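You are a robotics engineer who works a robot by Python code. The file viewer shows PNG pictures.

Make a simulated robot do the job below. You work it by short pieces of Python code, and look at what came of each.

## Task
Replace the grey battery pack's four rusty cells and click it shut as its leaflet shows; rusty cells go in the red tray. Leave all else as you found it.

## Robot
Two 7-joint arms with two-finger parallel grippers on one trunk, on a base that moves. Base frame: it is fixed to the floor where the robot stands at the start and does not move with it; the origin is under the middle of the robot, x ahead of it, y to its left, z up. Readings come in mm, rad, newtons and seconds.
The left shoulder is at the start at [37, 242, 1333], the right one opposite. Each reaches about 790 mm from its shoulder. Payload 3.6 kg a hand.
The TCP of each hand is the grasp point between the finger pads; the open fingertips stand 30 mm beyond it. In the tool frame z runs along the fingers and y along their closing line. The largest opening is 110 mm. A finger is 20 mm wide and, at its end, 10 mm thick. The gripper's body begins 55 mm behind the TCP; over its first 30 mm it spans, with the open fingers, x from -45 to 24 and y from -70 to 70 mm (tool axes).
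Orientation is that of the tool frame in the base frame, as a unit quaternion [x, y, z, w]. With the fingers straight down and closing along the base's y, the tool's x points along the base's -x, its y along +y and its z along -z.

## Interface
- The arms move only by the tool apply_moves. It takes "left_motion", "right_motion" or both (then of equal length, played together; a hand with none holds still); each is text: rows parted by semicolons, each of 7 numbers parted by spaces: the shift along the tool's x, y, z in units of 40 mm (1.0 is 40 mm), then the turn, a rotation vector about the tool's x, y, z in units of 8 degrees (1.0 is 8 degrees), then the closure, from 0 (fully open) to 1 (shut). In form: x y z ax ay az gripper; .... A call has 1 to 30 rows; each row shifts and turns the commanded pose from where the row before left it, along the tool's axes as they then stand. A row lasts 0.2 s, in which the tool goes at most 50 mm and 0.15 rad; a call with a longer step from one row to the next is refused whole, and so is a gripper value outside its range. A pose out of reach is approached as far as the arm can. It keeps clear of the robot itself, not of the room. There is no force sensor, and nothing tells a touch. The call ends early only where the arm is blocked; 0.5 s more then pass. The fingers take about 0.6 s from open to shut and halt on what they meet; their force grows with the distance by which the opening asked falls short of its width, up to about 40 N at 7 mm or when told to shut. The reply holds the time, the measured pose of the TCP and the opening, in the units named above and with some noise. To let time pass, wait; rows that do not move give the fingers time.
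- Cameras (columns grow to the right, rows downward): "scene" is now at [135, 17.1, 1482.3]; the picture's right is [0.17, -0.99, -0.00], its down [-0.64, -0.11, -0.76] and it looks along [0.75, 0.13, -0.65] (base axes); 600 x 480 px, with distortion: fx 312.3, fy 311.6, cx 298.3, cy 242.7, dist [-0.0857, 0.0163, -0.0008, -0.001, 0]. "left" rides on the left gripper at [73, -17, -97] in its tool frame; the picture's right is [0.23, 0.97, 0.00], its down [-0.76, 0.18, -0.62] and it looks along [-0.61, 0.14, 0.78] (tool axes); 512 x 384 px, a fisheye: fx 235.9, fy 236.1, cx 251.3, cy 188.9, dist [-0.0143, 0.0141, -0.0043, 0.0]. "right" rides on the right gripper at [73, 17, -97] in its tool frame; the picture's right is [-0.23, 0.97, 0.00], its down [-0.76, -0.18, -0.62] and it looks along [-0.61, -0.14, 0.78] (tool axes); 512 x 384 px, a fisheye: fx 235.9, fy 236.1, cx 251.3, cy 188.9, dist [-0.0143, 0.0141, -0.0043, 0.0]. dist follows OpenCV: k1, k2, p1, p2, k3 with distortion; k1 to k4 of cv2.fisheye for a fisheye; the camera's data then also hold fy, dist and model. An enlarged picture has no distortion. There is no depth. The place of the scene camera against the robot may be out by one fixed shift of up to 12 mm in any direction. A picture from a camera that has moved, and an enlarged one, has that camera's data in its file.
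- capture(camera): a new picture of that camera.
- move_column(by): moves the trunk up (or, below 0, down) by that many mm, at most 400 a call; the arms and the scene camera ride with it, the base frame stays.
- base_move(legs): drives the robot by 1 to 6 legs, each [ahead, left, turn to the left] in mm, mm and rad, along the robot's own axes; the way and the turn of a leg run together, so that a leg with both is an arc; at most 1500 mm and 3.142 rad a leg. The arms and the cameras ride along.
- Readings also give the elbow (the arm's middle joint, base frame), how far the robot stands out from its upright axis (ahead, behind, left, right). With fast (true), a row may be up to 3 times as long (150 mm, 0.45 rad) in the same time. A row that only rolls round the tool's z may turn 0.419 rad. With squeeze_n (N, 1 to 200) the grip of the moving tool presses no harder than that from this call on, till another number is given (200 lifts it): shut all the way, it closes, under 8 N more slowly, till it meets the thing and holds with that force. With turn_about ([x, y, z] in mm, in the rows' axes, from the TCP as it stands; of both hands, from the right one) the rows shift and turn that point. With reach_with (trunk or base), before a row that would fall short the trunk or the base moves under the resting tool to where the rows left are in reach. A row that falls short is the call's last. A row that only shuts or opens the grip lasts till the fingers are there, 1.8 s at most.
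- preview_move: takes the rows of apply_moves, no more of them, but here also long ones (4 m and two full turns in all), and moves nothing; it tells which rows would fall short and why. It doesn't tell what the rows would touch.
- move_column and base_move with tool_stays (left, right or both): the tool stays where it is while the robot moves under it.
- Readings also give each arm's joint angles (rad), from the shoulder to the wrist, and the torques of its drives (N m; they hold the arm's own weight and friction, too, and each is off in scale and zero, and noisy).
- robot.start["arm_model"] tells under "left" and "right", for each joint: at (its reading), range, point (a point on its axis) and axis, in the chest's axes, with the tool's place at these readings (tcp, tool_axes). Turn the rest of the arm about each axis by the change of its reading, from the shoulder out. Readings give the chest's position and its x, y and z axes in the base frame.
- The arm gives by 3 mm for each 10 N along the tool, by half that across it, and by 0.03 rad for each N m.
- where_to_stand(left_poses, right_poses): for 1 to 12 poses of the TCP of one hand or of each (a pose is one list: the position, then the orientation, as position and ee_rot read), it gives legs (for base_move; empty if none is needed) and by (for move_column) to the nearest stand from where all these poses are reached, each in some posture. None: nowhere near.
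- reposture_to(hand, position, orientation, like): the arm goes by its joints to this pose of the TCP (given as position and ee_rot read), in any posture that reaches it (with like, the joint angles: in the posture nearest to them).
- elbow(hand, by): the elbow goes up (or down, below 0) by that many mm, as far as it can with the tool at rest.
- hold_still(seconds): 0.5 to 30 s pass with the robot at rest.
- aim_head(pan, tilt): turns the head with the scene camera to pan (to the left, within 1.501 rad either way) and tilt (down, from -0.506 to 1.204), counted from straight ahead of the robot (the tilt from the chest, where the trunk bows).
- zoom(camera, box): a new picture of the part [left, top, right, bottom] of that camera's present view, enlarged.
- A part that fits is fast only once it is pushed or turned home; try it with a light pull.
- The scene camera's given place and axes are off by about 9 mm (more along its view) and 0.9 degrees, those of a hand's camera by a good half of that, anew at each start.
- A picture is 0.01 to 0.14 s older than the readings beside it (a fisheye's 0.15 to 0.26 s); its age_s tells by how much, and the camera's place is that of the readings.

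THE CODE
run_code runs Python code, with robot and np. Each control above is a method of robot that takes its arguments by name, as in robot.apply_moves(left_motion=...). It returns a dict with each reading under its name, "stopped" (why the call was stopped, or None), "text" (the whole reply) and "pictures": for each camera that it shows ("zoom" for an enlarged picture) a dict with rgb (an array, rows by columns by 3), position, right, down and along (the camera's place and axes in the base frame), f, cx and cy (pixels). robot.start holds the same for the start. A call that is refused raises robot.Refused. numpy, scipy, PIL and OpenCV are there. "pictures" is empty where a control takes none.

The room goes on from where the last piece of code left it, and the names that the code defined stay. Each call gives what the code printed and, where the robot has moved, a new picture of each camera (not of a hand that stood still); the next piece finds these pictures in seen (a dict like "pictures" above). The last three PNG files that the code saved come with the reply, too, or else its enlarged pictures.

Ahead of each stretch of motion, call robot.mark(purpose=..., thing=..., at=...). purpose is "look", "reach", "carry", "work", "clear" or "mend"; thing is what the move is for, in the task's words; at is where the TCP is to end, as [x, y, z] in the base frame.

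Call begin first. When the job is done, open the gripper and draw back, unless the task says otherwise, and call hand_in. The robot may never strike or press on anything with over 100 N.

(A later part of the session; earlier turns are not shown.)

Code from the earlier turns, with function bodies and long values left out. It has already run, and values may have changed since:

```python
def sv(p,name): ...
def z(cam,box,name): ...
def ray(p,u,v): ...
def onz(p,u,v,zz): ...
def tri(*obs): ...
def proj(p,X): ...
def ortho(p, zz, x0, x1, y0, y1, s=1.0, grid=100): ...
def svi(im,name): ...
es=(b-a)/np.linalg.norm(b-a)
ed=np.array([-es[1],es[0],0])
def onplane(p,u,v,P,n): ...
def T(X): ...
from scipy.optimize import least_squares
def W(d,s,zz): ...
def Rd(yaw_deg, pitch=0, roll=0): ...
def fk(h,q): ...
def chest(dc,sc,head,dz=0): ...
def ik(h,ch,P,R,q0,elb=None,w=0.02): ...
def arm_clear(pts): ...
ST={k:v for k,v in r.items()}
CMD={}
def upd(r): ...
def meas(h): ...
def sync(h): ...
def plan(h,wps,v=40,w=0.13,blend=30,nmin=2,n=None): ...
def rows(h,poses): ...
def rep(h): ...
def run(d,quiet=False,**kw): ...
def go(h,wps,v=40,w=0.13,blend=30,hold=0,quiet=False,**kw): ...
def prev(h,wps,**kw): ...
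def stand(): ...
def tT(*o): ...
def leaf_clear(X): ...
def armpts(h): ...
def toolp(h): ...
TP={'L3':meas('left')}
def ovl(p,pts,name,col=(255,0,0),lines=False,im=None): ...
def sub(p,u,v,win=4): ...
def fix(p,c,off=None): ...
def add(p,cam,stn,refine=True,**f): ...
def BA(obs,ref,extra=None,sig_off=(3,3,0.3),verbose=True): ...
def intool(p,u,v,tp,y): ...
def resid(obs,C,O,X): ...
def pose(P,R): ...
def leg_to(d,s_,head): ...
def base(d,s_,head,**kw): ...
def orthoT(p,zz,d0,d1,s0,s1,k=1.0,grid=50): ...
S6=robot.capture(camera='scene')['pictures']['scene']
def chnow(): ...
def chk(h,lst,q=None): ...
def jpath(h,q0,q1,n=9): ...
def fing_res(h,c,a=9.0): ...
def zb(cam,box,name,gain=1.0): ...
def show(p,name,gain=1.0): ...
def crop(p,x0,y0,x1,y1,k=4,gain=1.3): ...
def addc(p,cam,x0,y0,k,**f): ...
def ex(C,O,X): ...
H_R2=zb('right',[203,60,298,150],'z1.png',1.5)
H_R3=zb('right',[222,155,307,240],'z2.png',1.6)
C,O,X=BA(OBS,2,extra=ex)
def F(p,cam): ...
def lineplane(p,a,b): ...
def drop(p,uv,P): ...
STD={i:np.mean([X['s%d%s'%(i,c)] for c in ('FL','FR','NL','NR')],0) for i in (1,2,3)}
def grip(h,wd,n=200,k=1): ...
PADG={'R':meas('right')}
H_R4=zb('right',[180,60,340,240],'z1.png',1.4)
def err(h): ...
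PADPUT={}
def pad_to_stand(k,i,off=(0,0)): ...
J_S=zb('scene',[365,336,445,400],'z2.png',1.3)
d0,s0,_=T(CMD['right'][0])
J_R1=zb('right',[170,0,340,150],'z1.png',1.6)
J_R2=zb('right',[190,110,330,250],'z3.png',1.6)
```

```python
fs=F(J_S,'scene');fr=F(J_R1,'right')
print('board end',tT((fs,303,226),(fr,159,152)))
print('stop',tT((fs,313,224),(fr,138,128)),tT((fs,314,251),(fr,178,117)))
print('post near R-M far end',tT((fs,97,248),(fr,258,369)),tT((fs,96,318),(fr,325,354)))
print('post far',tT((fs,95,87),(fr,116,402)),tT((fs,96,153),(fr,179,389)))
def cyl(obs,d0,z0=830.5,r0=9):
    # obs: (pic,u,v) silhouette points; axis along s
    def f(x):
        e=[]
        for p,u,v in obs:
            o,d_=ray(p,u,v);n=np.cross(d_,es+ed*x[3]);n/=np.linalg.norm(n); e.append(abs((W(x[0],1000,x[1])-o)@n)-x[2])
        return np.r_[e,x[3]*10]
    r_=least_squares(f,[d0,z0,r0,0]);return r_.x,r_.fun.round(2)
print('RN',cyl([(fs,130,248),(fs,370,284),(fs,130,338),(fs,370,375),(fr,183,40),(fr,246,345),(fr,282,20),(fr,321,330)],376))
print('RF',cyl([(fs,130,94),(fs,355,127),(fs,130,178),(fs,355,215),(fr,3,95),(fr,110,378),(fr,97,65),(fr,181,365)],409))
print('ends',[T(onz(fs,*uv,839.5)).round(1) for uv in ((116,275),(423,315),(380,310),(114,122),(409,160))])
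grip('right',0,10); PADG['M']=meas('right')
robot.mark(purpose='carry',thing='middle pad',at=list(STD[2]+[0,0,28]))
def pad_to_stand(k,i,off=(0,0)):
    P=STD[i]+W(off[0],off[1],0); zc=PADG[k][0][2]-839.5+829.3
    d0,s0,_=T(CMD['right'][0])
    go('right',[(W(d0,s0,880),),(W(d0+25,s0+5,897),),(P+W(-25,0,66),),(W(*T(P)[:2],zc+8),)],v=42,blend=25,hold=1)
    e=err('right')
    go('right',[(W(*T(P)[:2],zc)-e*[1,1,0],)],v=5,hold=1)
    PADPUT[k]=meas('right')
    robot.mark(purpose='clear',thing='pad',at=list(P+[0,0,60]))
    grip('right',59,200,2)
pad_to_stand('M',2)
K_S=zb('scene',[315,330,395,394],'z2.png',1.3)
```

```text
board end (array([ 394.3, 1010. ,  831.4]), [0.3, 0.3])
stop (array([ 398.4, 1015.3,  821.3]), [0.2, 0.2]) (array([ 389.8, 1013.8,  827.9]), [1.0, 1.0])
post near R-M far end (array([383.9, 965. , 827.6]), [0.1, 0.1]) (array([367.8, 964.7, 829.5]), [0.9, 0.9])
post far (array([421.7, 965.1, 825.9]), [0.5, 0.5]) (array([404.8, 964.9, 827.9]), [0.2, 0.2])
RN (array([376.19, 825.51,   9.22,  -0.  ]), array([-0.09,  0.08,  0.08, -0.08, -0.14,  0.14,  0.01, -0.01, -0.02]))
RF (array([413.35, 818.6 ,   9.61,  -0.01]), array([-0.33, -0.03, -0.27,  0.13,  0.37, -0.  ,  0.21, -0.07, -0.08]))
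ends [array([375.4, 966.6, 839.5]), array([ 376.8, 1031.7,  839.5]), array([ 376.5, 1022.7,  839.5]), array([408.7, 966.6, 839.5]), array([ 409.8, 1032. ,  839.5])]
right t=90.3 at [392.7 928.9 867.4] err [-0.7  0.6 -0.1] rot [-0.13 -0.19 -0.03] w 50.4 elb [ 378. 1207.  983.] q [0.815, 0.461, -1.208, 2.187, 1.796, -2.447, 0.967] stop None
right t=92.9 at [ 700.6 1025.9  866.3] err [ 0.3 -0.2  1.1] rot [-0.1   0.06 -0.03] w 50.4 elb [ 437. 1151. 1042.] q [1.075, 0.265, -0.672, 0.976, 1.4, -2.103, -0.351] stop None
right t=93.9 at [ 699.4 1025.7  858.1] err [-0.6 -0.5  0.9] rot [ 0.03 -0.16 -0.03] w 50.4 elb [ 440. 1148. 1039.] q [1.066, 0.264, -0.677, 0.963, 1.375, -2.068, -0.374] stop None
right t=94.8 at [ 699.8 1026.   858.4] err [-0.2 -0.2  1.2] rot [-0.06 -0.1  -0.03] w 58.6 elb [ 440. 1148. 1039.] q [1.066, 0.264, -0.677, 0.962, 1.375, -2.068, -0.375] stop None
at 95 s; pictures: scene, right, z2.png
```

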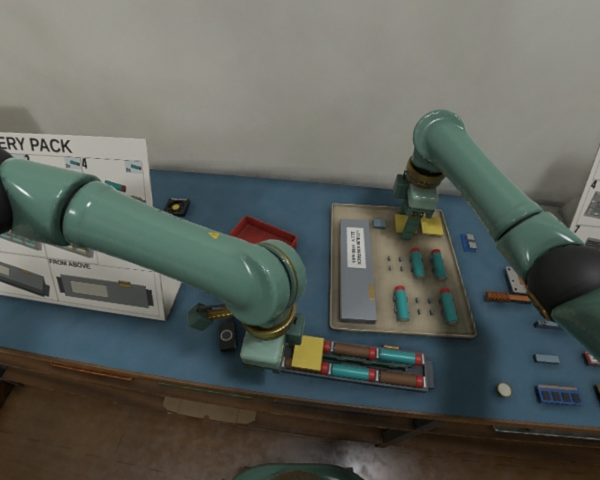

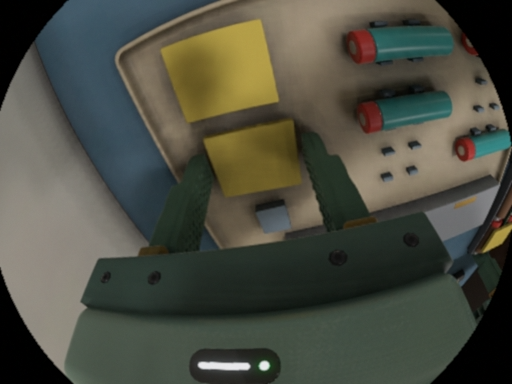

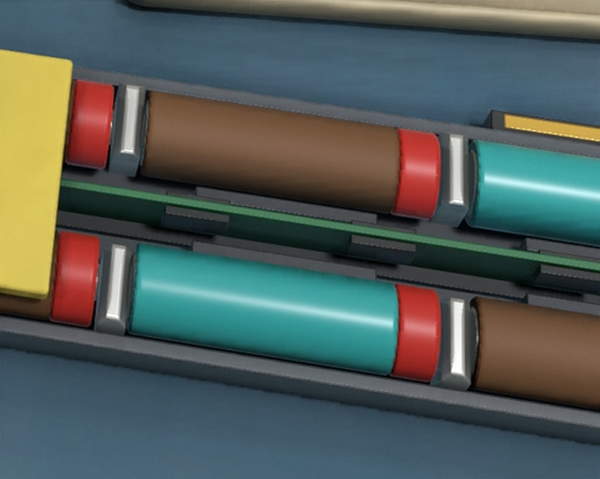

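```python
for nm,p,uvs in (('J_R2 padM',J_R2,((51,119),(365,54),(130,321),(391,276))),('H_R3 padM',H_R3,((112,275),(451,215),(177,464),(478,421))),('H_R4 padM',H_R4,((191,440),(354,413)))):
    print(nm,[T(onz(F(p,'right'),*uv,842.7)).round(1) for uv in uvs])
print('base corners',[T(onz(F(H_R4,'right'),*uv,831)).round(1) for uv in ((76,134),(327,70))],[T(onz(F(H_R2,'right'),*uv,831)).round(1) for uv in ((26,235),(439,133))])
def axis_d(p,uvs,zc=830.5):
    out=[]
    for u,v,sg in uvs:
        o,d_=ray(p,u,v);o=T(o);d_=T(d_);t=(zc-o[2])/d_[2];P=o+t*d_;a=np.arctan2(d_[0],-d_[2]);out.append((round(P[0],1),round(P[1]),round(float(np.cos(a)),3)))
    return out
print('RN',axis_d(fr,[(183,40,1),(246,345,1),(282,20,1),(321,330,1)]),'RF',axis_d(fr,[(3,95,1),(110,378,1),(97,65,1),(181,365,1)]))
print('RN',axis_d(fs,[(130,248,1),(370,284,1),(130,338,1),(370,375,1)]),'RF',axis_d(fs,[(130,94,1),(355,127,1),(130,178,1),(355,215,1)]))
for zz in (835,839.5): print('board',T(onz(fr,159,152,zz)),T(onz(fr,230,440,zz)),T(onz(fs,303,226,zz)),T(onz(fs,45,185.5,zz)))
print(T(fs['position']),T(fr['position']))
svi(np.vstack([orthoT(fr,831,355,430,940,1060,7,grid=10),orthoT(F(H_R2,'right'),831,355,430,940,1060,7,grid=10)]),'z1.png')
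```

```text
J_R2 padM [array([419.5, 951.4, 842.7]), array([368.4, 950.6, 842.7]), array([419.7, 907.3, 842.7]), array([368.8, 906.6, 842.7])]
H_R3 padM [array([418.3, 949.9, 842.7]), array([367.3, 949.8, 842.7]), array([418.4, 906. , 842.7]), array([367.5, 904.9, 842.7])]
H_R4 padM [array([419.4, 950.8, 842.7]), array([368.5, 950.4, 842.7])]
base corners [array([ 422.8, 1042.6,  831. ]), array([ 363.5, 1042.7,  831. ])] [array([ 421.8, 1042.3,  831. ]), array([ 362.1, 1042.2,  831. ])]
RN [(np.float64(385.0), 1024, 0.999), (np.float64(385.4), 972, 0.999), (np.float64(367.3), 1022, 0.996), (np.float64(367.4), 971, 0.996)] RF [(np.float64(420.0), 1025, 0.956), (np.float64(420.0), 972, 0.956), (np.float64(401.2), 1024, 0.987), (np.float64(401.9), 971, 0.986)]
RN [(np.float64(384.3), 972, 0.956), (np.float64(384.3), 1024, 0.956), (np.float64(365.3), 971, 0.966), (np.float64(365.3), 1022, 0.966)] RF [(np.float64(419.0), 972, 0.936), (np.float64(418.9), 1023, 0.936), (np.float64(399.7), 972, 0.948), (np.float64(398.9), 1022, 0.948)]
board [ 393.68 1009.97  835.  ] [394.32 951.58 835.  ] [ 393.28 1008.79  835.  ] [393.69 952.   835.  ]
board [ 393.18 1009.68  839.5 ] [393.8  953.35 839.5 ] [ 391.81 1007.47  839.5 ] [392.22 951.19 839.5 ]
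[ 231.75  863.15 1330.3 ] [ 379.51 1001.69  962.79]
at 95 s; pictures: z1.png
```

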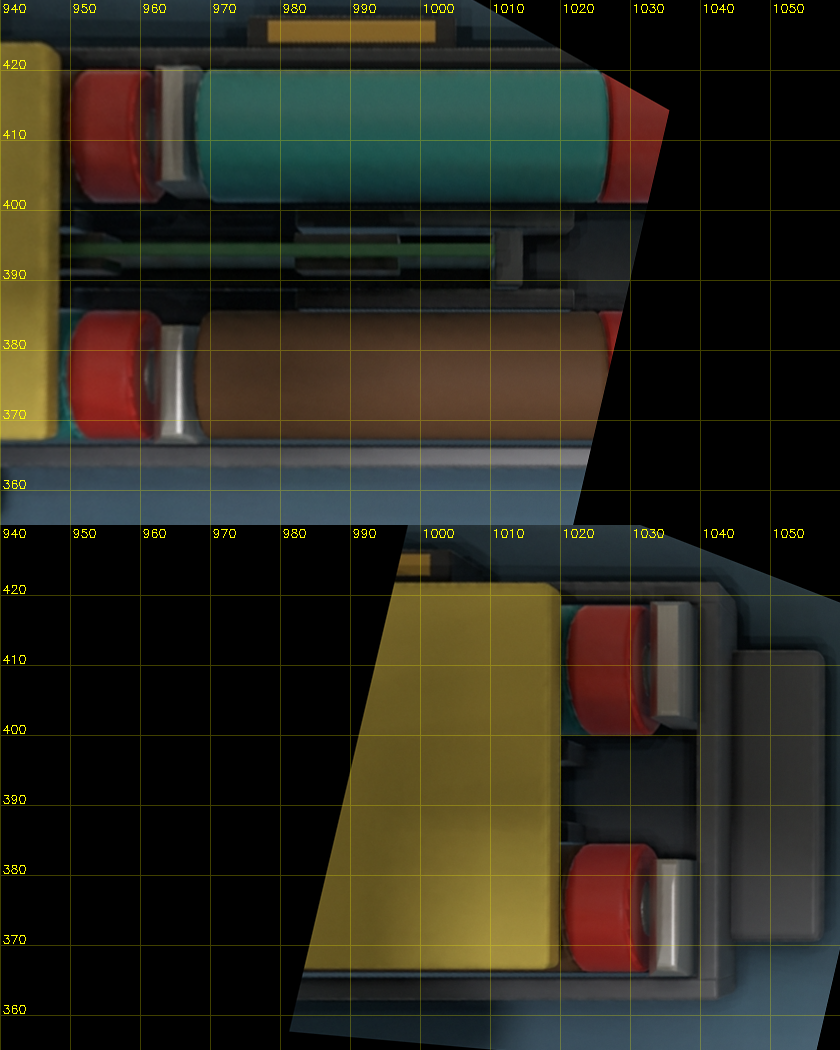

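```python
Rr=robot.capture(camera='right')['pictures']['right']
uv=proj(F(Rr,'right'),[W(393,930,835),W(393,1010,835),W(393,1040,835)]);print(uv)
u,v=uv[1]
K_R=zb('right',[min(u-18,476),v-18,min(u+18,512),v+18],'z1.png',1.8)
print({k:v for k,v in K_R.items() if k!='rgb'})
```

```text
[[516.96 191.58]
 [539.24 134.02]
 [545.84 108.74]]
{'position': array([1046.2, -758.2,  954.6]), 'right': array([-0.99, -0.16, -0.  ]), 'down': array([-0.12,  0.77,  0.62]), 'along': array([-0.1 ,  0.61, -0.78]), 'f': 268.3, 'cx': -63.5, 'cy': 575.2, 'age_s': 0.213}
at 95 s; pictures: z1.png
```

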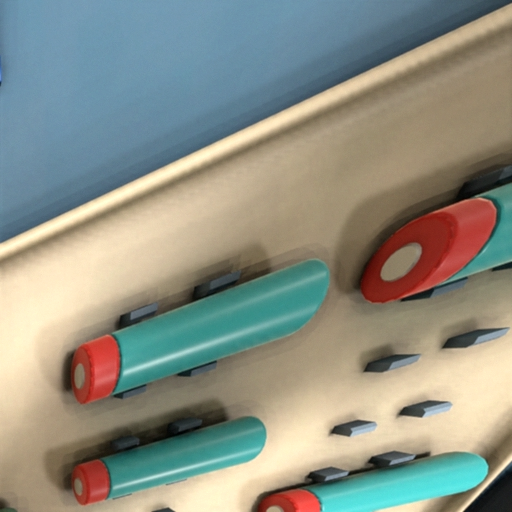

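```python
robot.mark(purpose='reach',thing='left pad',at=list(W(393.3,855,867.5)))
d0,s0,_=T(CMD['right'][0])
xr=plan('right',[(W(d0-5,s0,893),None,60),(W(410,870,900),None,61),(W(393.9,854.5,885),None,61),(W(393.9,854.5,867.5),None,60)],v=40,blend=14)
xl=plan('left',[(W(392,802,875),None,0),(W(393,742,895),None,26)],v=22,blend=12)
print(len(xr),len(xl))
run({'right':xr+[xr[-1]]*2,'left':xl},squeeze_n=200)
upd(robot.hold_still(seconds=0.5)); TP['K1']=meas('right'); TP['K1L']=meas('left')
K_R1=zb('right',[170,0,340,150],'z1.png',1.6)
K_R2=zb('right',[190,110,330,250],'z2.png',1.6)
K_L1=zb('left',[185,140,305,260],'z3.png',1.5)
```

```text
12 6
right t=98.0 at [393.9 855.2 866.6] err [-0.   0.7 -0.9] rot [-0.29 -0.22 -0.03] w 60.4 elb [ 401. 1137.  989.] q [0.922, 0.241, -1.312, 1.99, 1.773, -2.395, 1.014] stop None
left t=98.0 at [393.3 742.1 895. ] err [0.3 0.1 0. ] rot [ 0.03 -0.16 -0.03] w 25.8 elb [ 364.  468. 1178.] q [1.641, 0.538, -1.936, 2.187, 1.731, -1.524, 0.433] stop None
at 99 s; pictures: scene, right, left, z1.png, z2.png, z3.png
```

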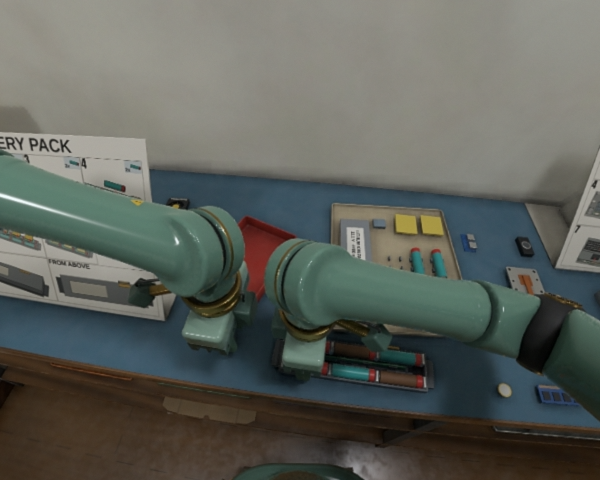

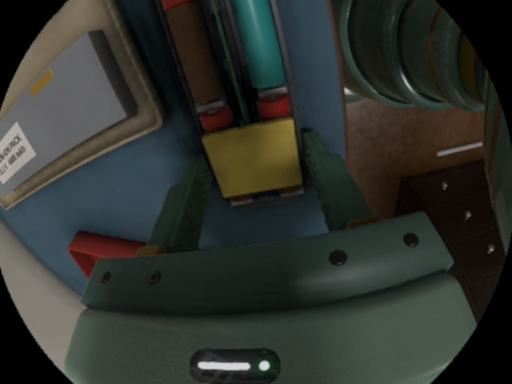

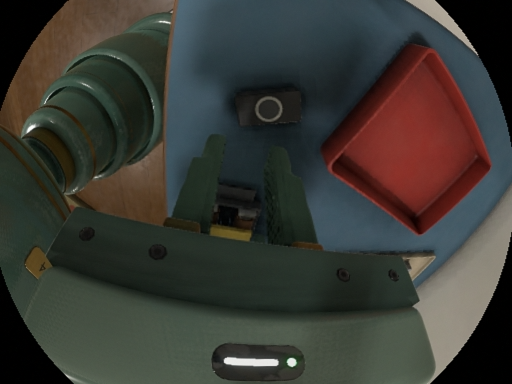

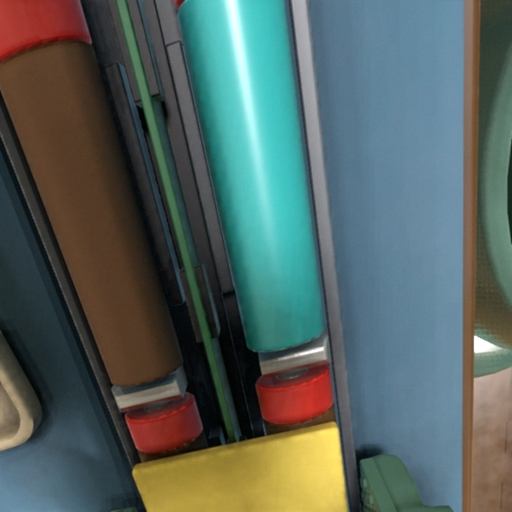

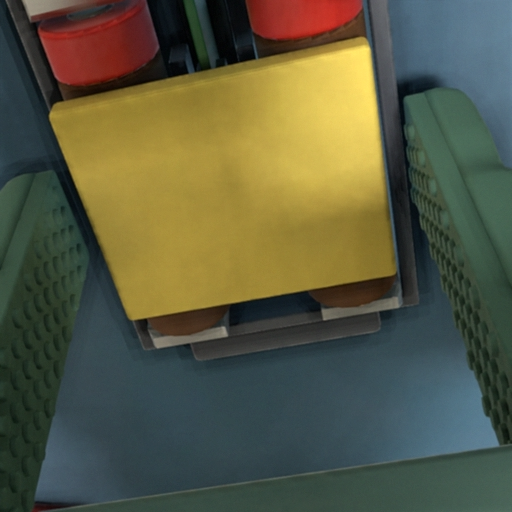

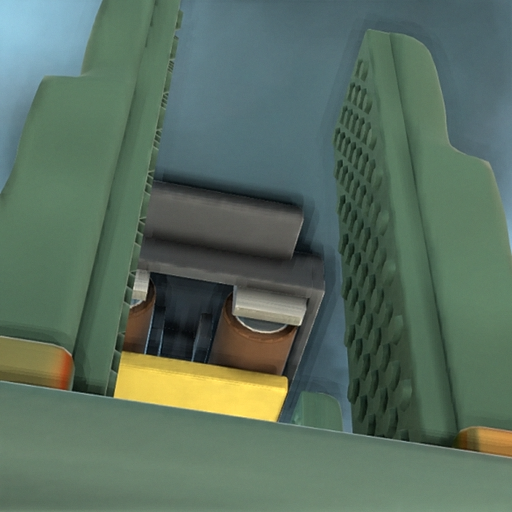

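```python
L_S=zb('scene',[330,205,410,269],'z1.png',1.2)
svi(orthoT(F(L_S,'scene'),839,620,740,870,1060,4,grid=10),'z1.png')
L_Lr=zb('left',[320,40,500,240],'z2.png',1.2)
grip('right',0,10); PADG['L']=meas('right')
```

```text
right t=99.7 at [393.7 854.9 867. ] err [-0.2  0.4 -0.5] rot [-0.32 -0.06 -0.03] w 50.6 elb [ 401. 1137.  989.] q [0.923, 0.239, -1.312, 1.988, 1.778, -2.395, 1.012] stop None
at 100 s; pictures: scene, right, z1.png, z2.png
```

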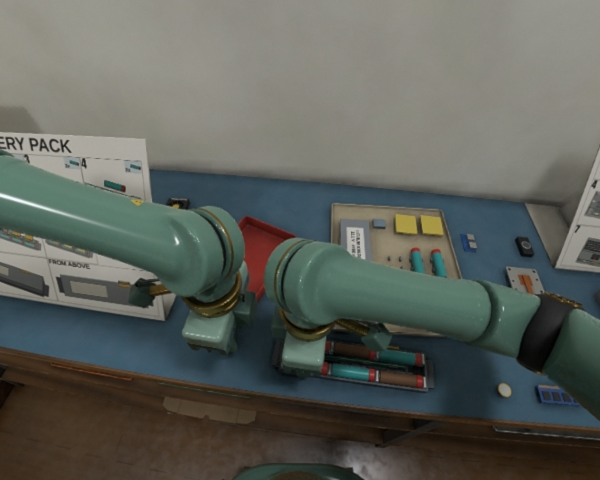

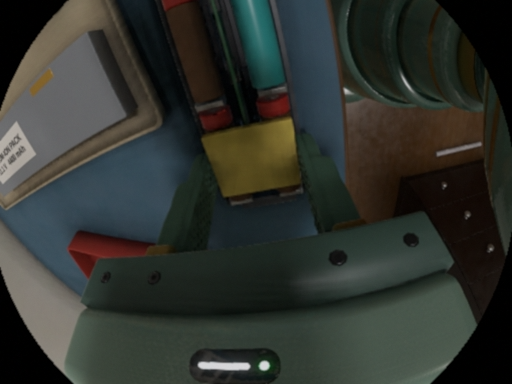

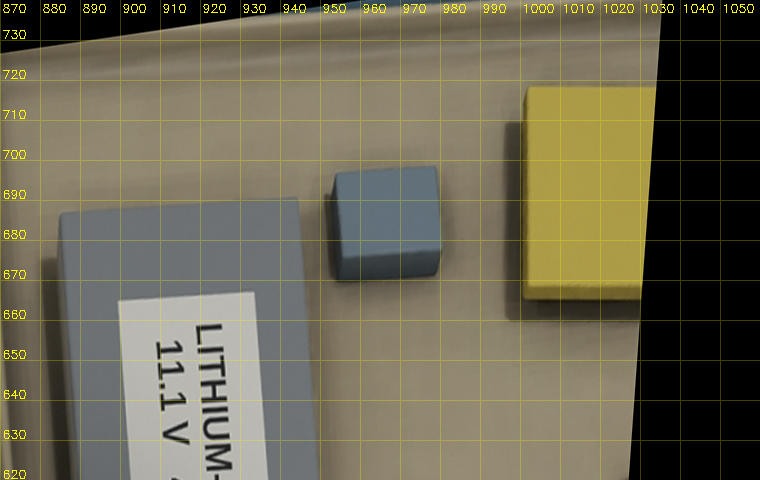

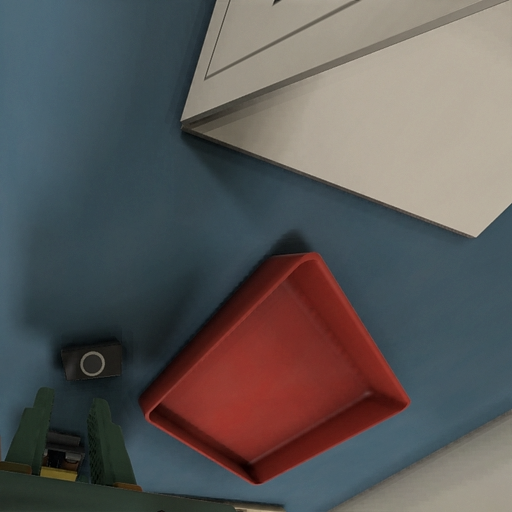

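```python
robot.mark(purpose='carry',thing='left pad',at=list(STD[1]+[0,0,28]))
pad_to_stand('L',1,(0,4.5))
M_S1=zb('scene',[268,325,348,389],'z1.png',1.4)
M_S2=zb('scene',[268,320,443,410],'z2.png',1.4)
M_L1=zb('left',[195,170,275,250],'z3.png',1.6)
print('red tray',[T(onz(F(L_Lr,'left'),*uv,845)).round() for uv in ((143,402),(257,481),(409,403),(317,254))])
```

```text
right t=103.1 at [695.  973.9 864.2] err [-0.8 -1.2 -0.6] rot [-0.1   0.06 -0.03] w 50.6 elb [ 444. 1117. 1048.] q [1.124, 0.182, -0.771, 0.918, 1.407, -2.049, -0.29] stop None
right t=104.2 at [695.7 975.6 858.1] err [-1.  -0.6  1.3] rot [-0.1   0.06 -0.03] w 50.6 elb [ 442. 1120. 1048.] q [1.119, 0.182, -0.775, 0.899, 1.388, -2.021, -0.316] stop None
right t=105.0 at [696.1 975.5 858.5] err [-0.5 -0.7  1.7] rot [-0.1   0.06 -0.03] w 58.7 elb [ 444. 1117. 1050.] q [1.122, 0.18, -0.775, 0.894, 1.388, -2.021, -0.318] stop None
red tray [array([450., 737., 845.]), array([614., 800., 845.]), array([657., 690., 845.]), array([501., 636., 845.])]
at 105 s; pictures: scene, right, z1.png, z2.png, z3.png
```

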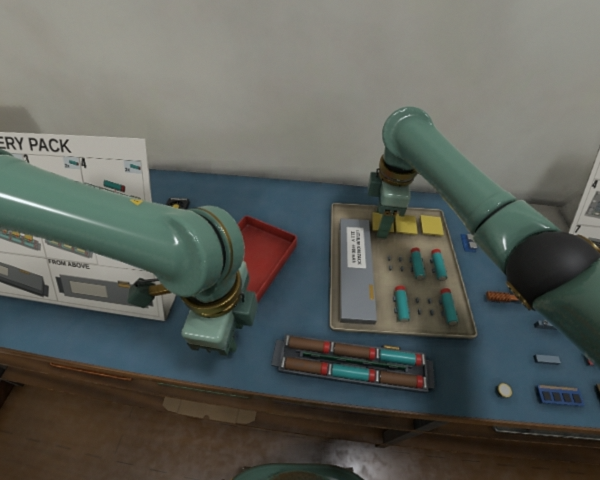

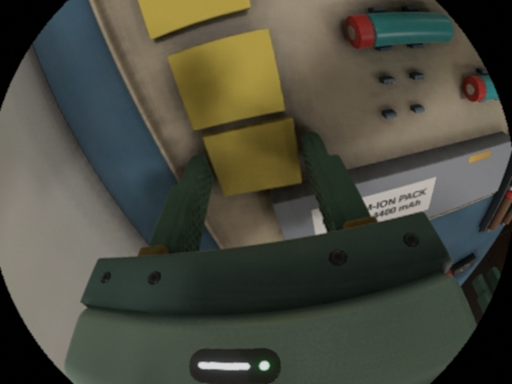

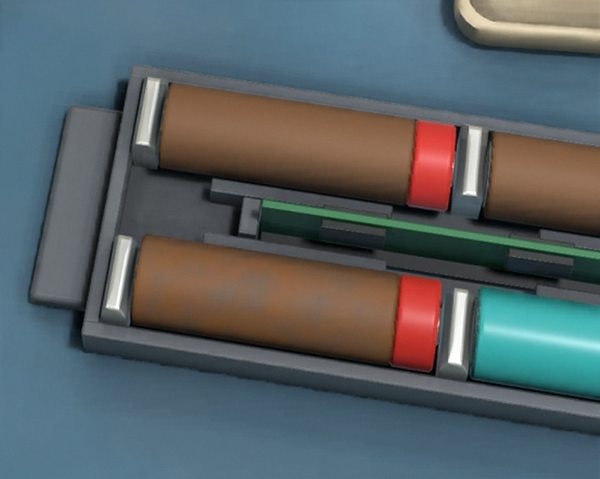

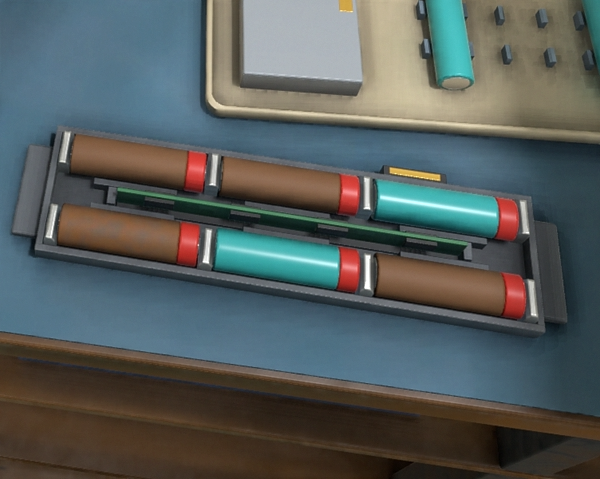

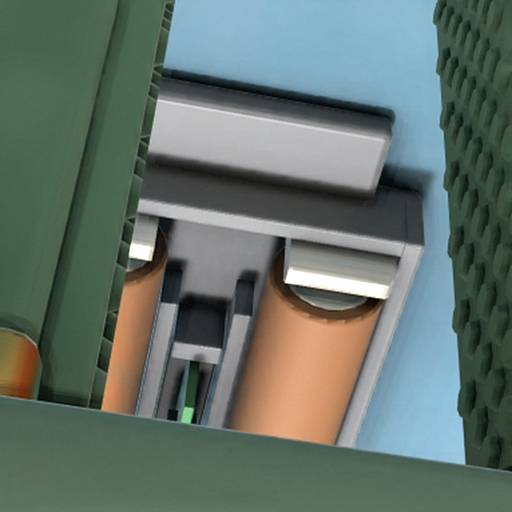

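```python
fs=F(M_S1,'scene');fl=F(M_L1,'left')
for nm,a,b in (('wall top FL',(134,66),(424,245)),('tab FL top',(68,108),(391,133)),('post top far',(156,80),(389,295)),('post top near',(146,146),(285,279)),('stop top far L',(247,196),(220,352)),('stop top near L',(239,232),(172,345)),('board top',(262,204),(189,409)),('rail far top',(211,190),(234,313)),('rail near',(205,236),(178,304))):
    print(nm,tT((fs,*a),(fl,*b)))
print('cell top at its end',T(onplane(fl,333,324,W(0,823,0),es)),'wall bottom',T(onplane(fl,419,193,W(0,814,0),es)),T(onplane(fl,424,245,W(0,814,0),es)))
svi(orthoT(F(M_S2,'scene'),831,350,440,790,1070,4,grid=10),'z1.png')
```

```text
wall top FL (array([422.5, 812.3, 832.8]), [0.6, 0.6])
tab FL top (array([413.8, 798.4, 825.6]), [1.1, 1.1])
post top far (array([418.3, 818.3, 837.9]), [0.8, 0.8])
post top near (array([403.1, 818.7, 837.8]), [0.7, 0.7])
stop top far L (array([397.3, 842.2, 832.3]), [0.6, 0.6])
stop top near L (array([389.4, 841.6, 832.7]), [0.9, 0.9])
board top (array([393.5, 846. , 841. ]), [1.0, 1.0])
rail far top (array([397.9, 834. , 831.3]), [0.8, 0.8])
rail near (array([388.6, 834.4, 830.6]), [1.4, 1.4])
cell top at its end [411.82 823.   841.27] wall bottom [423.12 814.   819.81] [423.48 814.   831.24]
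at 105 s; pictures: z1.png
```

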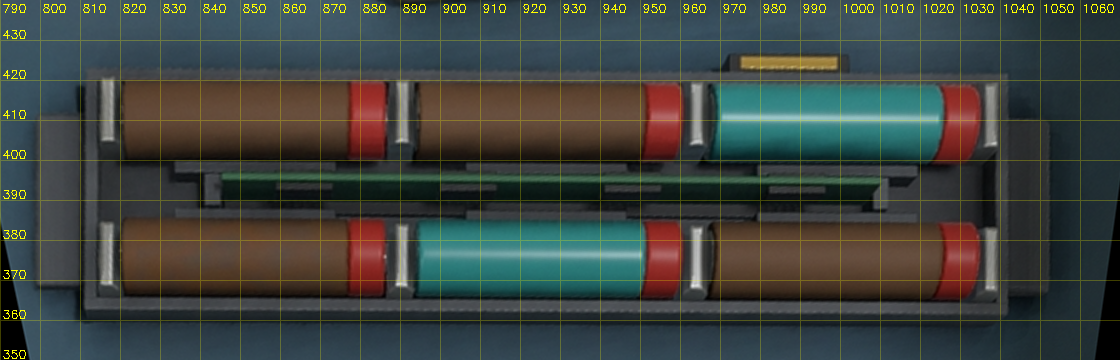

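```python
robot.mark(purpose='reach',thing='rusty cell, far left',at=list(W(410.5,833,864)))
d0,s0,_=T(CMD['right'][0])
xr=plan('right',[(W(d0-5,s0,893),None,59),(W(410,948,900),None,24),(W(393.5,945,890),None,24),(W(393.5,945,876),None,24)],v=40,blend=14)
xl=plan('left',[(W(410.5,800,895),None,24),(W(410.5,832,884),None,24)],v=10,blend=12,n=len(xr))
run({'right':xr+[xr[-1]],'left':xl},squeeze_n=200)
t0=ST['right_joint torques']
go('right',[(W(393.5,945,863),)],v=4,hold=1); print(t0,ST['right_joint torques'])
upd(robot.hold_still(seconds=0.5)); rep('right'); rep('left'); TP['N1']=meas('left')
N_L1=zb('left',[195,110,305,220],'z1.png',1.6)
N_R1=zb('right',[200,110,320,230],'z2.png',1.6)
```

```text
right t=107.5 at [393.4 944.6 876.7] err [-0.1 -0.4  0.7] rot [-0.25  0.03 -0.18] w 23.9 elb [ 380. 1224.  993.] q [0.836, 0.518, -1.199, 2.239, 1.838, -2.438, 0.972] stop None
left t=107.5 at [411.  830.2 883.1] err [ 0.5 -1.8 -0.9] rot [-0.19  0.13 -0.18] w 25.1 elb [ 401.  554. 1160.] q [1.602, 0.23, -1.906, 1.962, 1.784, -1.524, 0.513] stop None
right t=108.8 at [393.7 945.4 871.7] err [0.2 0.4 8.7] rot [ 0.   -0.   -0.18] w 23.4 elb [ 373. 1224.  990.] q [0.815, 0.517, -1.192, 2.229, 1.805, -2.428, 0.944] stop None
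[11.63, 0.51, 2.73, 2.21, 0.09, -0.15, -0.16] [5.75, 1.42, -1.84, -0.99, 0.18, 0.07, -0.14]
right t=109.3 at [393.7 945.4 871.7] err [0.2 0.4 8.7] rot [ 0.   -0.   -0.18] w 23.4 elb [ 374. 1225.  988.] q [0.815, 0.517, -1.192, 2.231, 1.806, -2.428, 0.946] stop None
left t=109.3 at [410.5 830.4 883.4] err [-0.  -1.6 -0.6] rot [-0.16 -0.03 -0.18] w 25.1 elb [ 401.  554. 1160.] q [1.602, 0.23, -1.904, 1.962, 1.784, -1.522, 0.511] stop None
at 109 s; pictures: scene, right, left, z1.png, z2.png
```

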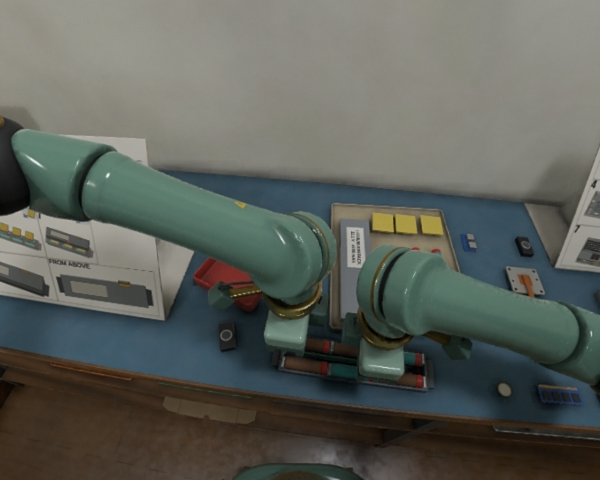

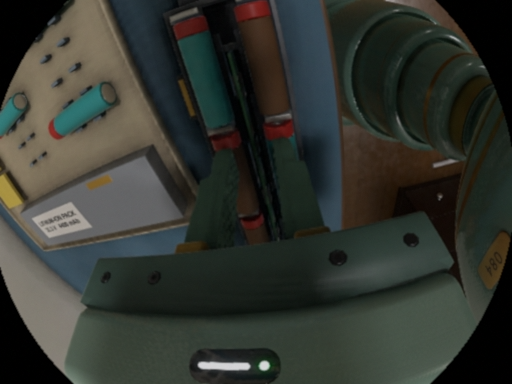

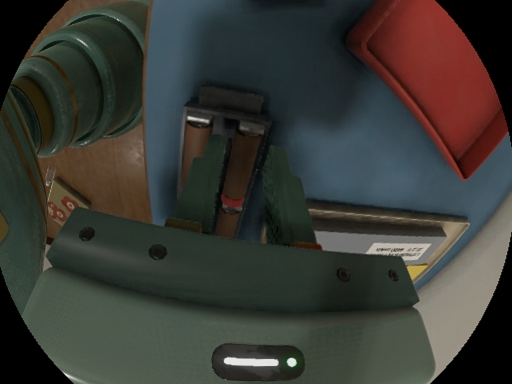

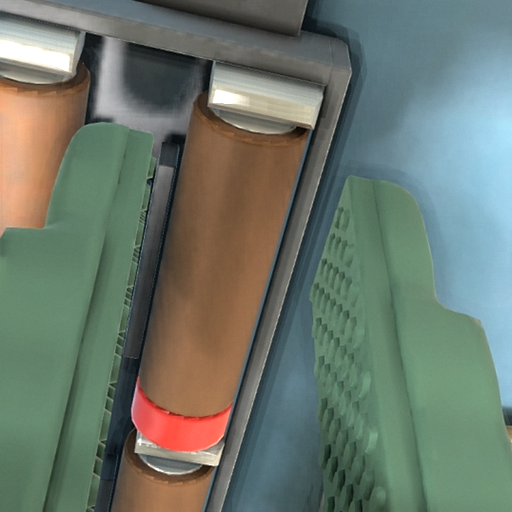

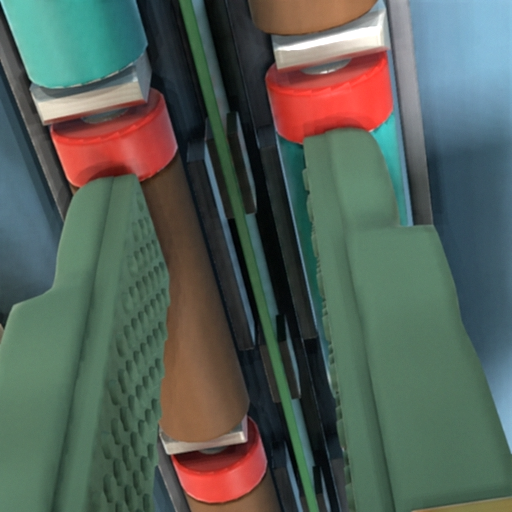

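```python
ZC=832.55; RC=9.15
def cell_fit(p,uvs,zc=ZC,r=RC,dirv=None):
    """silhouette points -> axis offset d at each s (axis about along the bench)"""
    out=[]
    for u,v,sg in uvs:
        o,d_=ray(p,u,v);o=T(o);d_=T(d_);t=(zc-o[2])/d_[2];P=o+t*d_;a=np.arctan2(d_[0],-d_[2]);out.append((P[1],P[0]-sg*r/np.cos(a)))
    return np.array(out)
fl=F(N_L1,'left')
print(cell_fit(fl,[(190,120,-1),(140,375,-1),(305,145,1),(236,385,1)]))
P_,R_=TP['N1']
def tipfit(p,uv,tp):
    P_,R_=tp; return R_.T@(onplane(p,*uv,P_+R_[:,2]*30,R_[:,2])-P_)
print('tips in tool',tipfit(fl,(153,135),TP['N1']),tipfit(fl,(351,176),TP['N1']),tipfit(fl,(311,293),TP['N1']))
print('cell end',T(onz(fl,258,146,841.2)),'post',T(onz(fl,211,103,837.8)),T(onz(fl,316,127,837.8)),'wall',T(onz(fl,351,73,833)),T(onz(fl,232,500,833)))
fk_=F(K_L1,'left'); print(tipfit(fk_,(368,29),TP['K1L']),tipfit(fk_,(333,137),TP['K1L']))
```

```text
[[828.4  411.51]
 [878.42 411.85]
 [828.47 410.75]
 [876.83 410.58]]
tips in tool [  8.81 -13.13  30.  ] [ 8.98 13.22 30.  ] [-10.23  12.92  30.  ]
cell end [412.17 826.   841.2 ] post [404.58 822.69 837.8 ] [420.   822.87 837.8 ] wall [423.53 815.81 833.  ] [425.23 905.38 833.  ]
[10.26 14.16 30.  ] [-8.84 14.12 30.  ]
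at 109 s; pictures: none, as the robot has not moved
```

```python
go('left',[(W(411,836.8,876),None,23.5),(W(411,836.8,865),None,23.5)],v=7,blend=4,hold=1)
grip('left',0,40); print(ST['left_joint torques'])
robot.mark(purpose='work',thing='rusty cell, far left',at=list(W(411,836.8,885)))
go('left',[(W(411,836.8,868),)],v=1.5,hold=1); print(ST['left_joint torques']); rep('right')
upd(robot.hold_still(seconds=0.5)); rep('left')
O_L1=zb('left',[195,100,305,210],'z1.png',1.6)
```

```text
left t=111.2 at [411.5 836.9 865.2] err [0.5 0.1 0.2] rot [-0.16 -0.03 -0.18] w 23.7 elb [ 401.  559. 1150.] q [1.559, 0.209, -1.922, 1.916, 1.738, -1.504, 0.496] stop None
left t=111.7 at [411.  837.  865.1] err [0.  0.2 0.1] rot [-0.16 -0.03 -0.18] w 16.7 elb [ 403.  560. 1152.] q [1.559, 0.209, -1.922, 1.918, 1.737, -1.504, 0.497] stop None
[17.52, -1.25, 7.53, 1.05, -0.01, -0.21, -0.04]
left t=112.6 at [411.8 836.  868.3] err [ 0.8 -0.8  0.3] rot [-0.16 -0.03 -0.18] w 16.7 elb [ 403.  561. 1149.] q [1.566, 0.211, -1.918, 1.922, 1.745, -1.508, 0.497] stop None
[17.84, -0.8, 7.83, 1.03, -0.16, -0.21, -0.01]
right t=112.6 at [393.7 945.3 871.7] err [0.2 0.3 8.7] rot [ 0.   -0.   -0.18] w 23.4 elb [ 374. 1225.  988.] q [0.815, 0.517, -1.192, 2.231, 1.805, -2.428, 0.946] stop None
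left t=113.1 at [411.8 835.9 868.3] err [ 0.8 -0.9  0.3] rot [-0.16 -0.03 -0.18] w 16.7 elb [ 403.  561. 1149.] q [1.566, 0.211, -1.918, 1.922, 1.745, -1.508, 0.497] stop None
at 113 s; pictures: scene, left, z1.png
```

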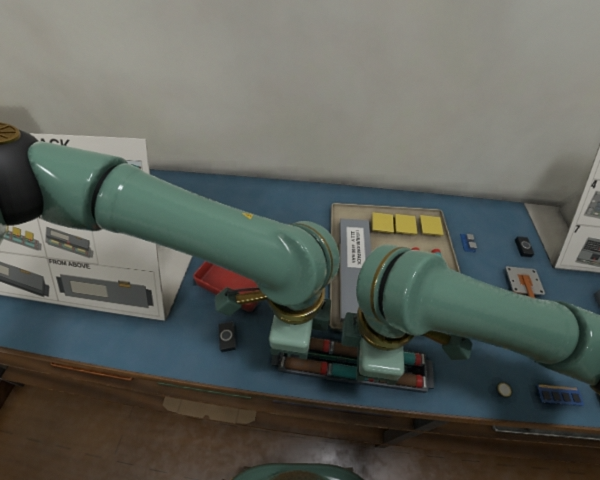

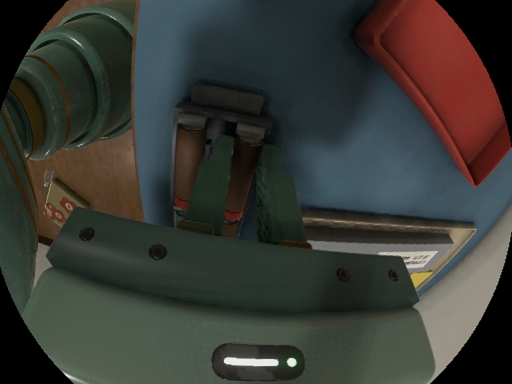

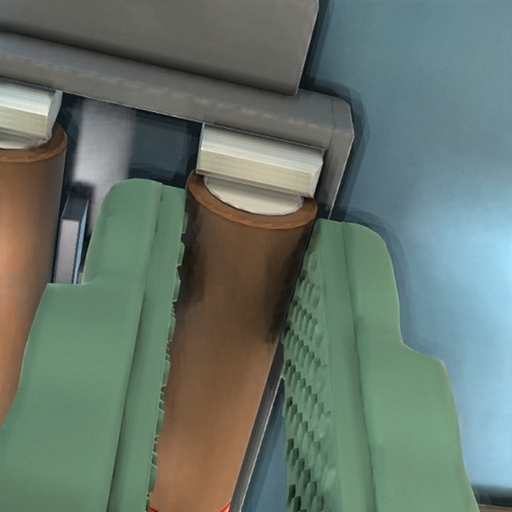

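```python
print('leaf BR',T(onz(F(L_Lr,'left'),181,124,822)))
Sx=F(S6,'scene'); br=onz(Sx,164,321,822); print(T(br)); tr=onplane(Sx,146,139,br,es); print('TR',T(tr))
LBR=T(br);LTR=T(tr)
def leaf_clear(X):
    d,s_,zz=T(X); u=np.array([LTR[0]-LBR[0],0,LTR[2]-LBR[2]]);L=np.linalg.norm(u);u/=L
    v=np.array([d-LBR[0],0,zz-LBR[2]]); t=np.clip(v@u,0,L)
    ds=max(LBR[1]-425-s_,0,s_-LBR[1])
    return np.hypot(np.linalg.norm(v-t*u),ds)
ch=chnow()
RT0=W(555.5,716,0);ul=(ed*0.935+es*0.354);us=(-ed*0.354+es*0.935)
def drop_pose(k,off=-21,yaw=-100,sh=12):
    R_=Rd(yaw); return RT0+ul*k+us*sh-R_[:,0]*off+np.array([0,0,868]),R_
for k in (50,35,5,-25):
    P,R_=drop_pose(k)
    for dz in (0,30):
        q,e,pts=ik('left',ch,P+[0,0,dz],R_,np.array(ST['left_joint angles']))
        print(k,T(P).round(),round(e,1),'elb',T(pts[3]).round(),'forearm',round(arm_clear(pts)),'elbow',round(leaf_clear(pts[3])),'cam',round(leaf_clear(P+[0,0,dz]+R_@np.array([85,-17,-97]))))
```

```text
leaf BR [416.47 607.95 822.  ]
[415.87 596.34 822.  ]
TR [ 573.25  596.34 1084.46]
50 [602. 724. 868.] 0.0 elb [ 391.  541. 1135.] forearm 63 elbow 182 cam 94
50 [602. 724. 868.] 0.0 elb [ 392.  535. 1150.] forearm 70 elbow 189 cam 80
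35 [588. 719. 868.] 0.0 elb [ 386.  527. 1137.] forearm 64 elbow 187 cam 81
35 [588. 719. 868.] 0.0 elb [ 387.  521. 1153.] forearm 72 elbow 195 cam 67
5 [560. 708. 868.] 0.0 elb [ 376.  501. 1142.] forearm 69 elbow 199 cam 54
5 [560. 708. 868.] 0.0 elb [ 376.  496. 1158.] forearm 78 elbow 207 cam 41
-25 [532. 698. 868.] 0.0 elb [ 364.  479. 1148.] forearm 77 elbow 212 cam 28
-25 [532. 698. 868.] 0.0 elb [ 364.  474. 1163.] forearm 88 elbow 220 cam 17
at 113 s; pictures: none, as the robot has not moved
```

```python
def drop_pose(k,lat,off,yaw=-21,zz=868):
    R_=Rd(yaw); return RT0+ul*k+us*lat+R_[:,0]*off+np.array([0,0,zz]),R_
for k,lat,off in ((36,24,21),(36,-10,21),(-38,-8,0)):
    P,R_=drop_pose(k,lat,off)
    for dz in (0,30):
        q,e,pts=ik('left',ch,P+[0,0,dz],R_,np.array(ST['left_joint angles']))
        print(k,T(P).round(),round(e,1),q,'forearm',round(arm_clear(pts)),'cam',round(leaf_clear(P+[0,0,dz]+R_@np.array([85,-17,-97]))),'body',round(leaf_clear(P+[0,0,dz]+R_@np.array([24,65,-90]))))
P,R_=drop_pose(36,24,21)
wps=[(W(411.5,836.5,880),),(W(430,825,900),Rd(-85)),(P+[0,0,32],R_),(P+[0,0,4],)]
prev('left',wps)
robot.mark(purpose='carry',thing='rusty cell, far left',at=list(P))
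go('left',wps,v=30,blend=14,hold=1)
upd(robot.hold_still(seconds=0.5)); print(arm_clear(armpts('left')))
P_L1=zb('left',[150,60,370,280],'z1.png',1.4)
```

```text
36 [561. 744. 868.] 0.0 [ 1.61  0.31 -1.91  1.43  1.93 -1.42  1.05] forearm 88 cam 135 body 96
36 [561. 744. 868.] 0.0 [ 1.68  0.32 -1.91  1.48  2.   -1.45  1.07] forearm 98 cam 138 body 88
36 [573. 712. 868.] 0.0 [ 1.6   0.36 -1.9   1.4   1.94 -1.42  0.96] forearm 68 cam 102 body 80
36 [573. 712. 868.] 0.0 [ 1.67  0.38 -1.9   1.44  2.   -1.46  0.98] forearm 77 cam 105 body 68
-38 [523. 695. 868.] 0.0 [ 1.63  0.5  -1.94  1.66  1.86 -1.39  1.09] forearm 82 cam 101 body 37
-38 [523. 695. 868.] 0.0 [ 1.71  0.51 -1.95  1.71  1.93 -1.42  1.1 ] forearm 94 cam 110 body 30
12 every row is in reach
left t=115.9 at [561.1 742.3 870.3] err [ 0.  -1.3 -1.7] rot [-0.23  0.11 -0.28] w 0.3 elb [ 396.  531. 1169.] q [1.623, 0.309, -1.92, 1.438, 1.948, -1.407, 1.035] stop None
88.54004728874663
at 116 s; pictures: scene, left, z1.png
```

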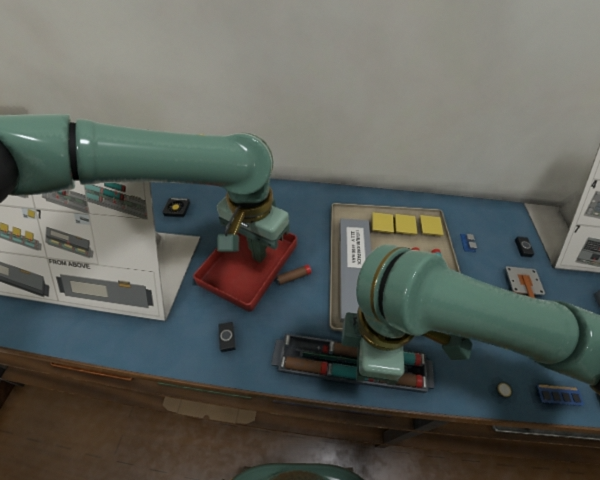

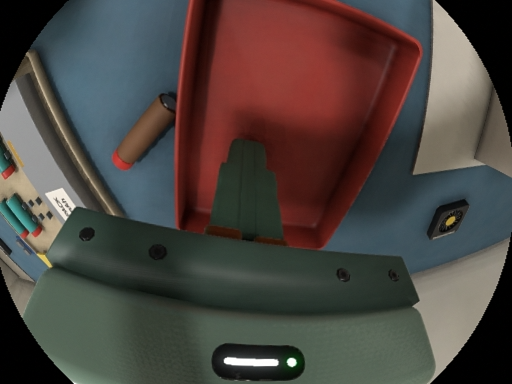

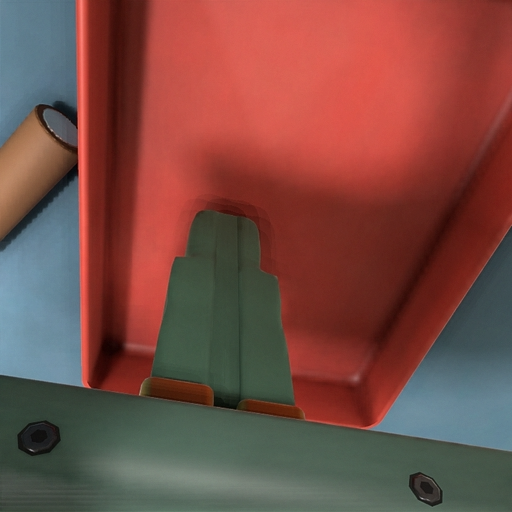

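```python
rep('left')
P_L2=zb('left',[100,80,200,180],'z1.png',1.4)
P_S1=zb('scene',[185,205,335,325],'z2.png',1.3)
P_S2=zb('scene',[268,325,348,389],'z3.png',1.4)
Lq=F(seen['left'],'left')
print('tray now',[T(onz(Lq,*uv,845)).round() for uv in ((179,231),(321,250),(420,41))])
```

```text
left t=116.4 at [561.  742.2 870.6] err [-0.  -1.4 -1.4] rot [-0.23 -0.   -0.28] w 0.3 elb [ 396.  531. 1169.] q [1.625, 0.311, -1.922, 1.44, 1.946, -1.405, 1.037] stop None
tray now [array([619., 805., 845.]), array([660., 691., 845.]), array([494., 636., 845.])]
at 116 s; pictures: z1.png, z2.png, z3.png
```

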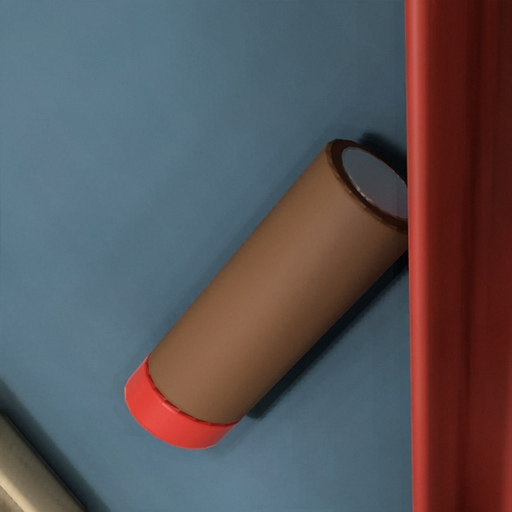

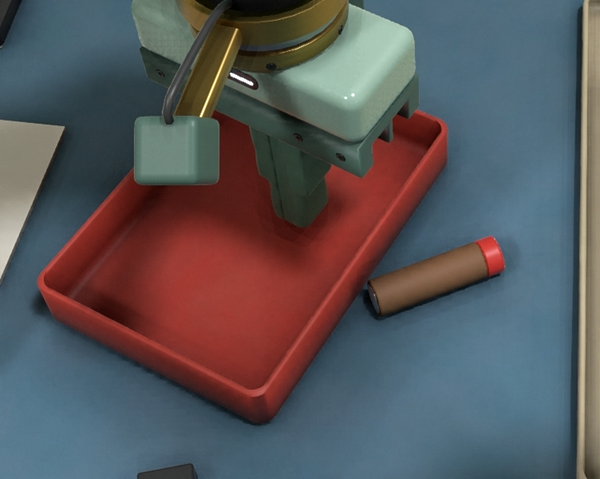

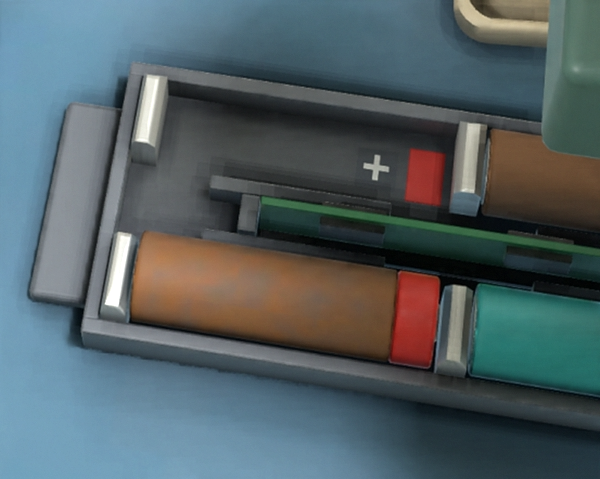

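```python
def axis_fit(p,sil,zc,r=RC):
    """sil: two silhouette lines [(a,b),(c,d)] -> centre line points"""
    pts=[]
    for (a,b) in sil: pts.append((onz(p,*a,zc),onz(p,*b,zc)))
    dirv=sum((b-a)/np.linalg.norm(b-a) for a,b in pts);dirv/=np.linalg.norm(dirv);n=np.array([-dirv[1],dirv[0],0])
    mid=(pts[0][0]+pts[1][0])/2;out=[]
    for (a,b),(A,B) in zip(sil,pts):
        sg=np.sign((A-mid)@n)
        for uv,Pq in ((a,A),(b,B)):
            o,d_=ray(p,*uv);ang=np.arctan2(d_@n,-d_[2]);out.append(Pq-sg*n*r/np.cos(ang))
    out=np.array(out);c=out.mean(0)
    return c,dirv,((out-c)@n).round(2)
fl=F(P_L2,'left');zc=822.2+RC
c,dv,res=axis_fit(fl,[((326,150),(147,358)),((409,250),(240,422))],zc)
e0=onz(fl,378,183,zc); print(T(c),T(dv),res,'end',T(e0),T(onz(F(P_S1,'scene'),373,299,zc)),T(onz(F(P_S1,'scene'),498,256,zc)))
cc=c+dv*((e0-c)@dv+32.5); yaw=np.degrees(np.arctan2(-dv@es,dv@ed)); print(T(cc),yaw)
n=Rd(yaw)[:,1]
for sg in (1,-1):
    for x in (10,-10):
        Pq=cc+n*sg*25+Rd(yaw)[:,0]*x; print('finger corner lateral from tray centre',round((Pq-RT0)@us,1))
robot.mark(purpose='mend',thing='fallen rusty cell',at=list(cc+[0,0,24]))
d0,s0,_=T(CMD['left'][0])
go('left',[(W(d0,s0+2,892),None,10),(cc+[0,0,62],Rd(yaw),30),(cc+[0,0,50],None,30)],v=25,blend=12,hold=1)
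upd(robot.hold_still(seconds=0.5)); rep('left'); TP['Q1']=meas('left')
Q_L1=zb('left',[185,90,315,220],'z1.png',1.4)
```

```text
[538.96 806.85 831.35] [0.54 0.84 0.  ] [ 0.5   0.45 -0.5  -0.45] end [522.78 782.87 831.35] [521.45 780.99 831.35] [553.92 836.26 831.35]
[540.87 809.88 831.35] -57.620210542508424
finger corner lateral from tray centre 67.0
finger corner lateral from tray centre 79.0
finger corner lateral from tray centre 106.9
finger corner lateral from tray centre 118.9
left t=118.3 at [542.  809.4 880.7] err [ 1.1 -0.5 -0.6] rot [ 0.07 -0.14 -0.22] w 30.1 elb [ 404.  572. 1159.] q [1.59, 0.183, -1.847, 1.456, 1.925, -1.504, 0.59] stop None
left t=118.8 at [541.9 809.3 881.2] err [ 1.  -0.5 -0.1] rot [ 0.07 -0.14 -0.11] w 30.1 elb [ 404.  571. 1162.] q [1.59, 0.185, -1.847, 1.457, 1.923, -1.503, 0.592] stop None
at 119 s; pictures: scene, left, z1.png
```

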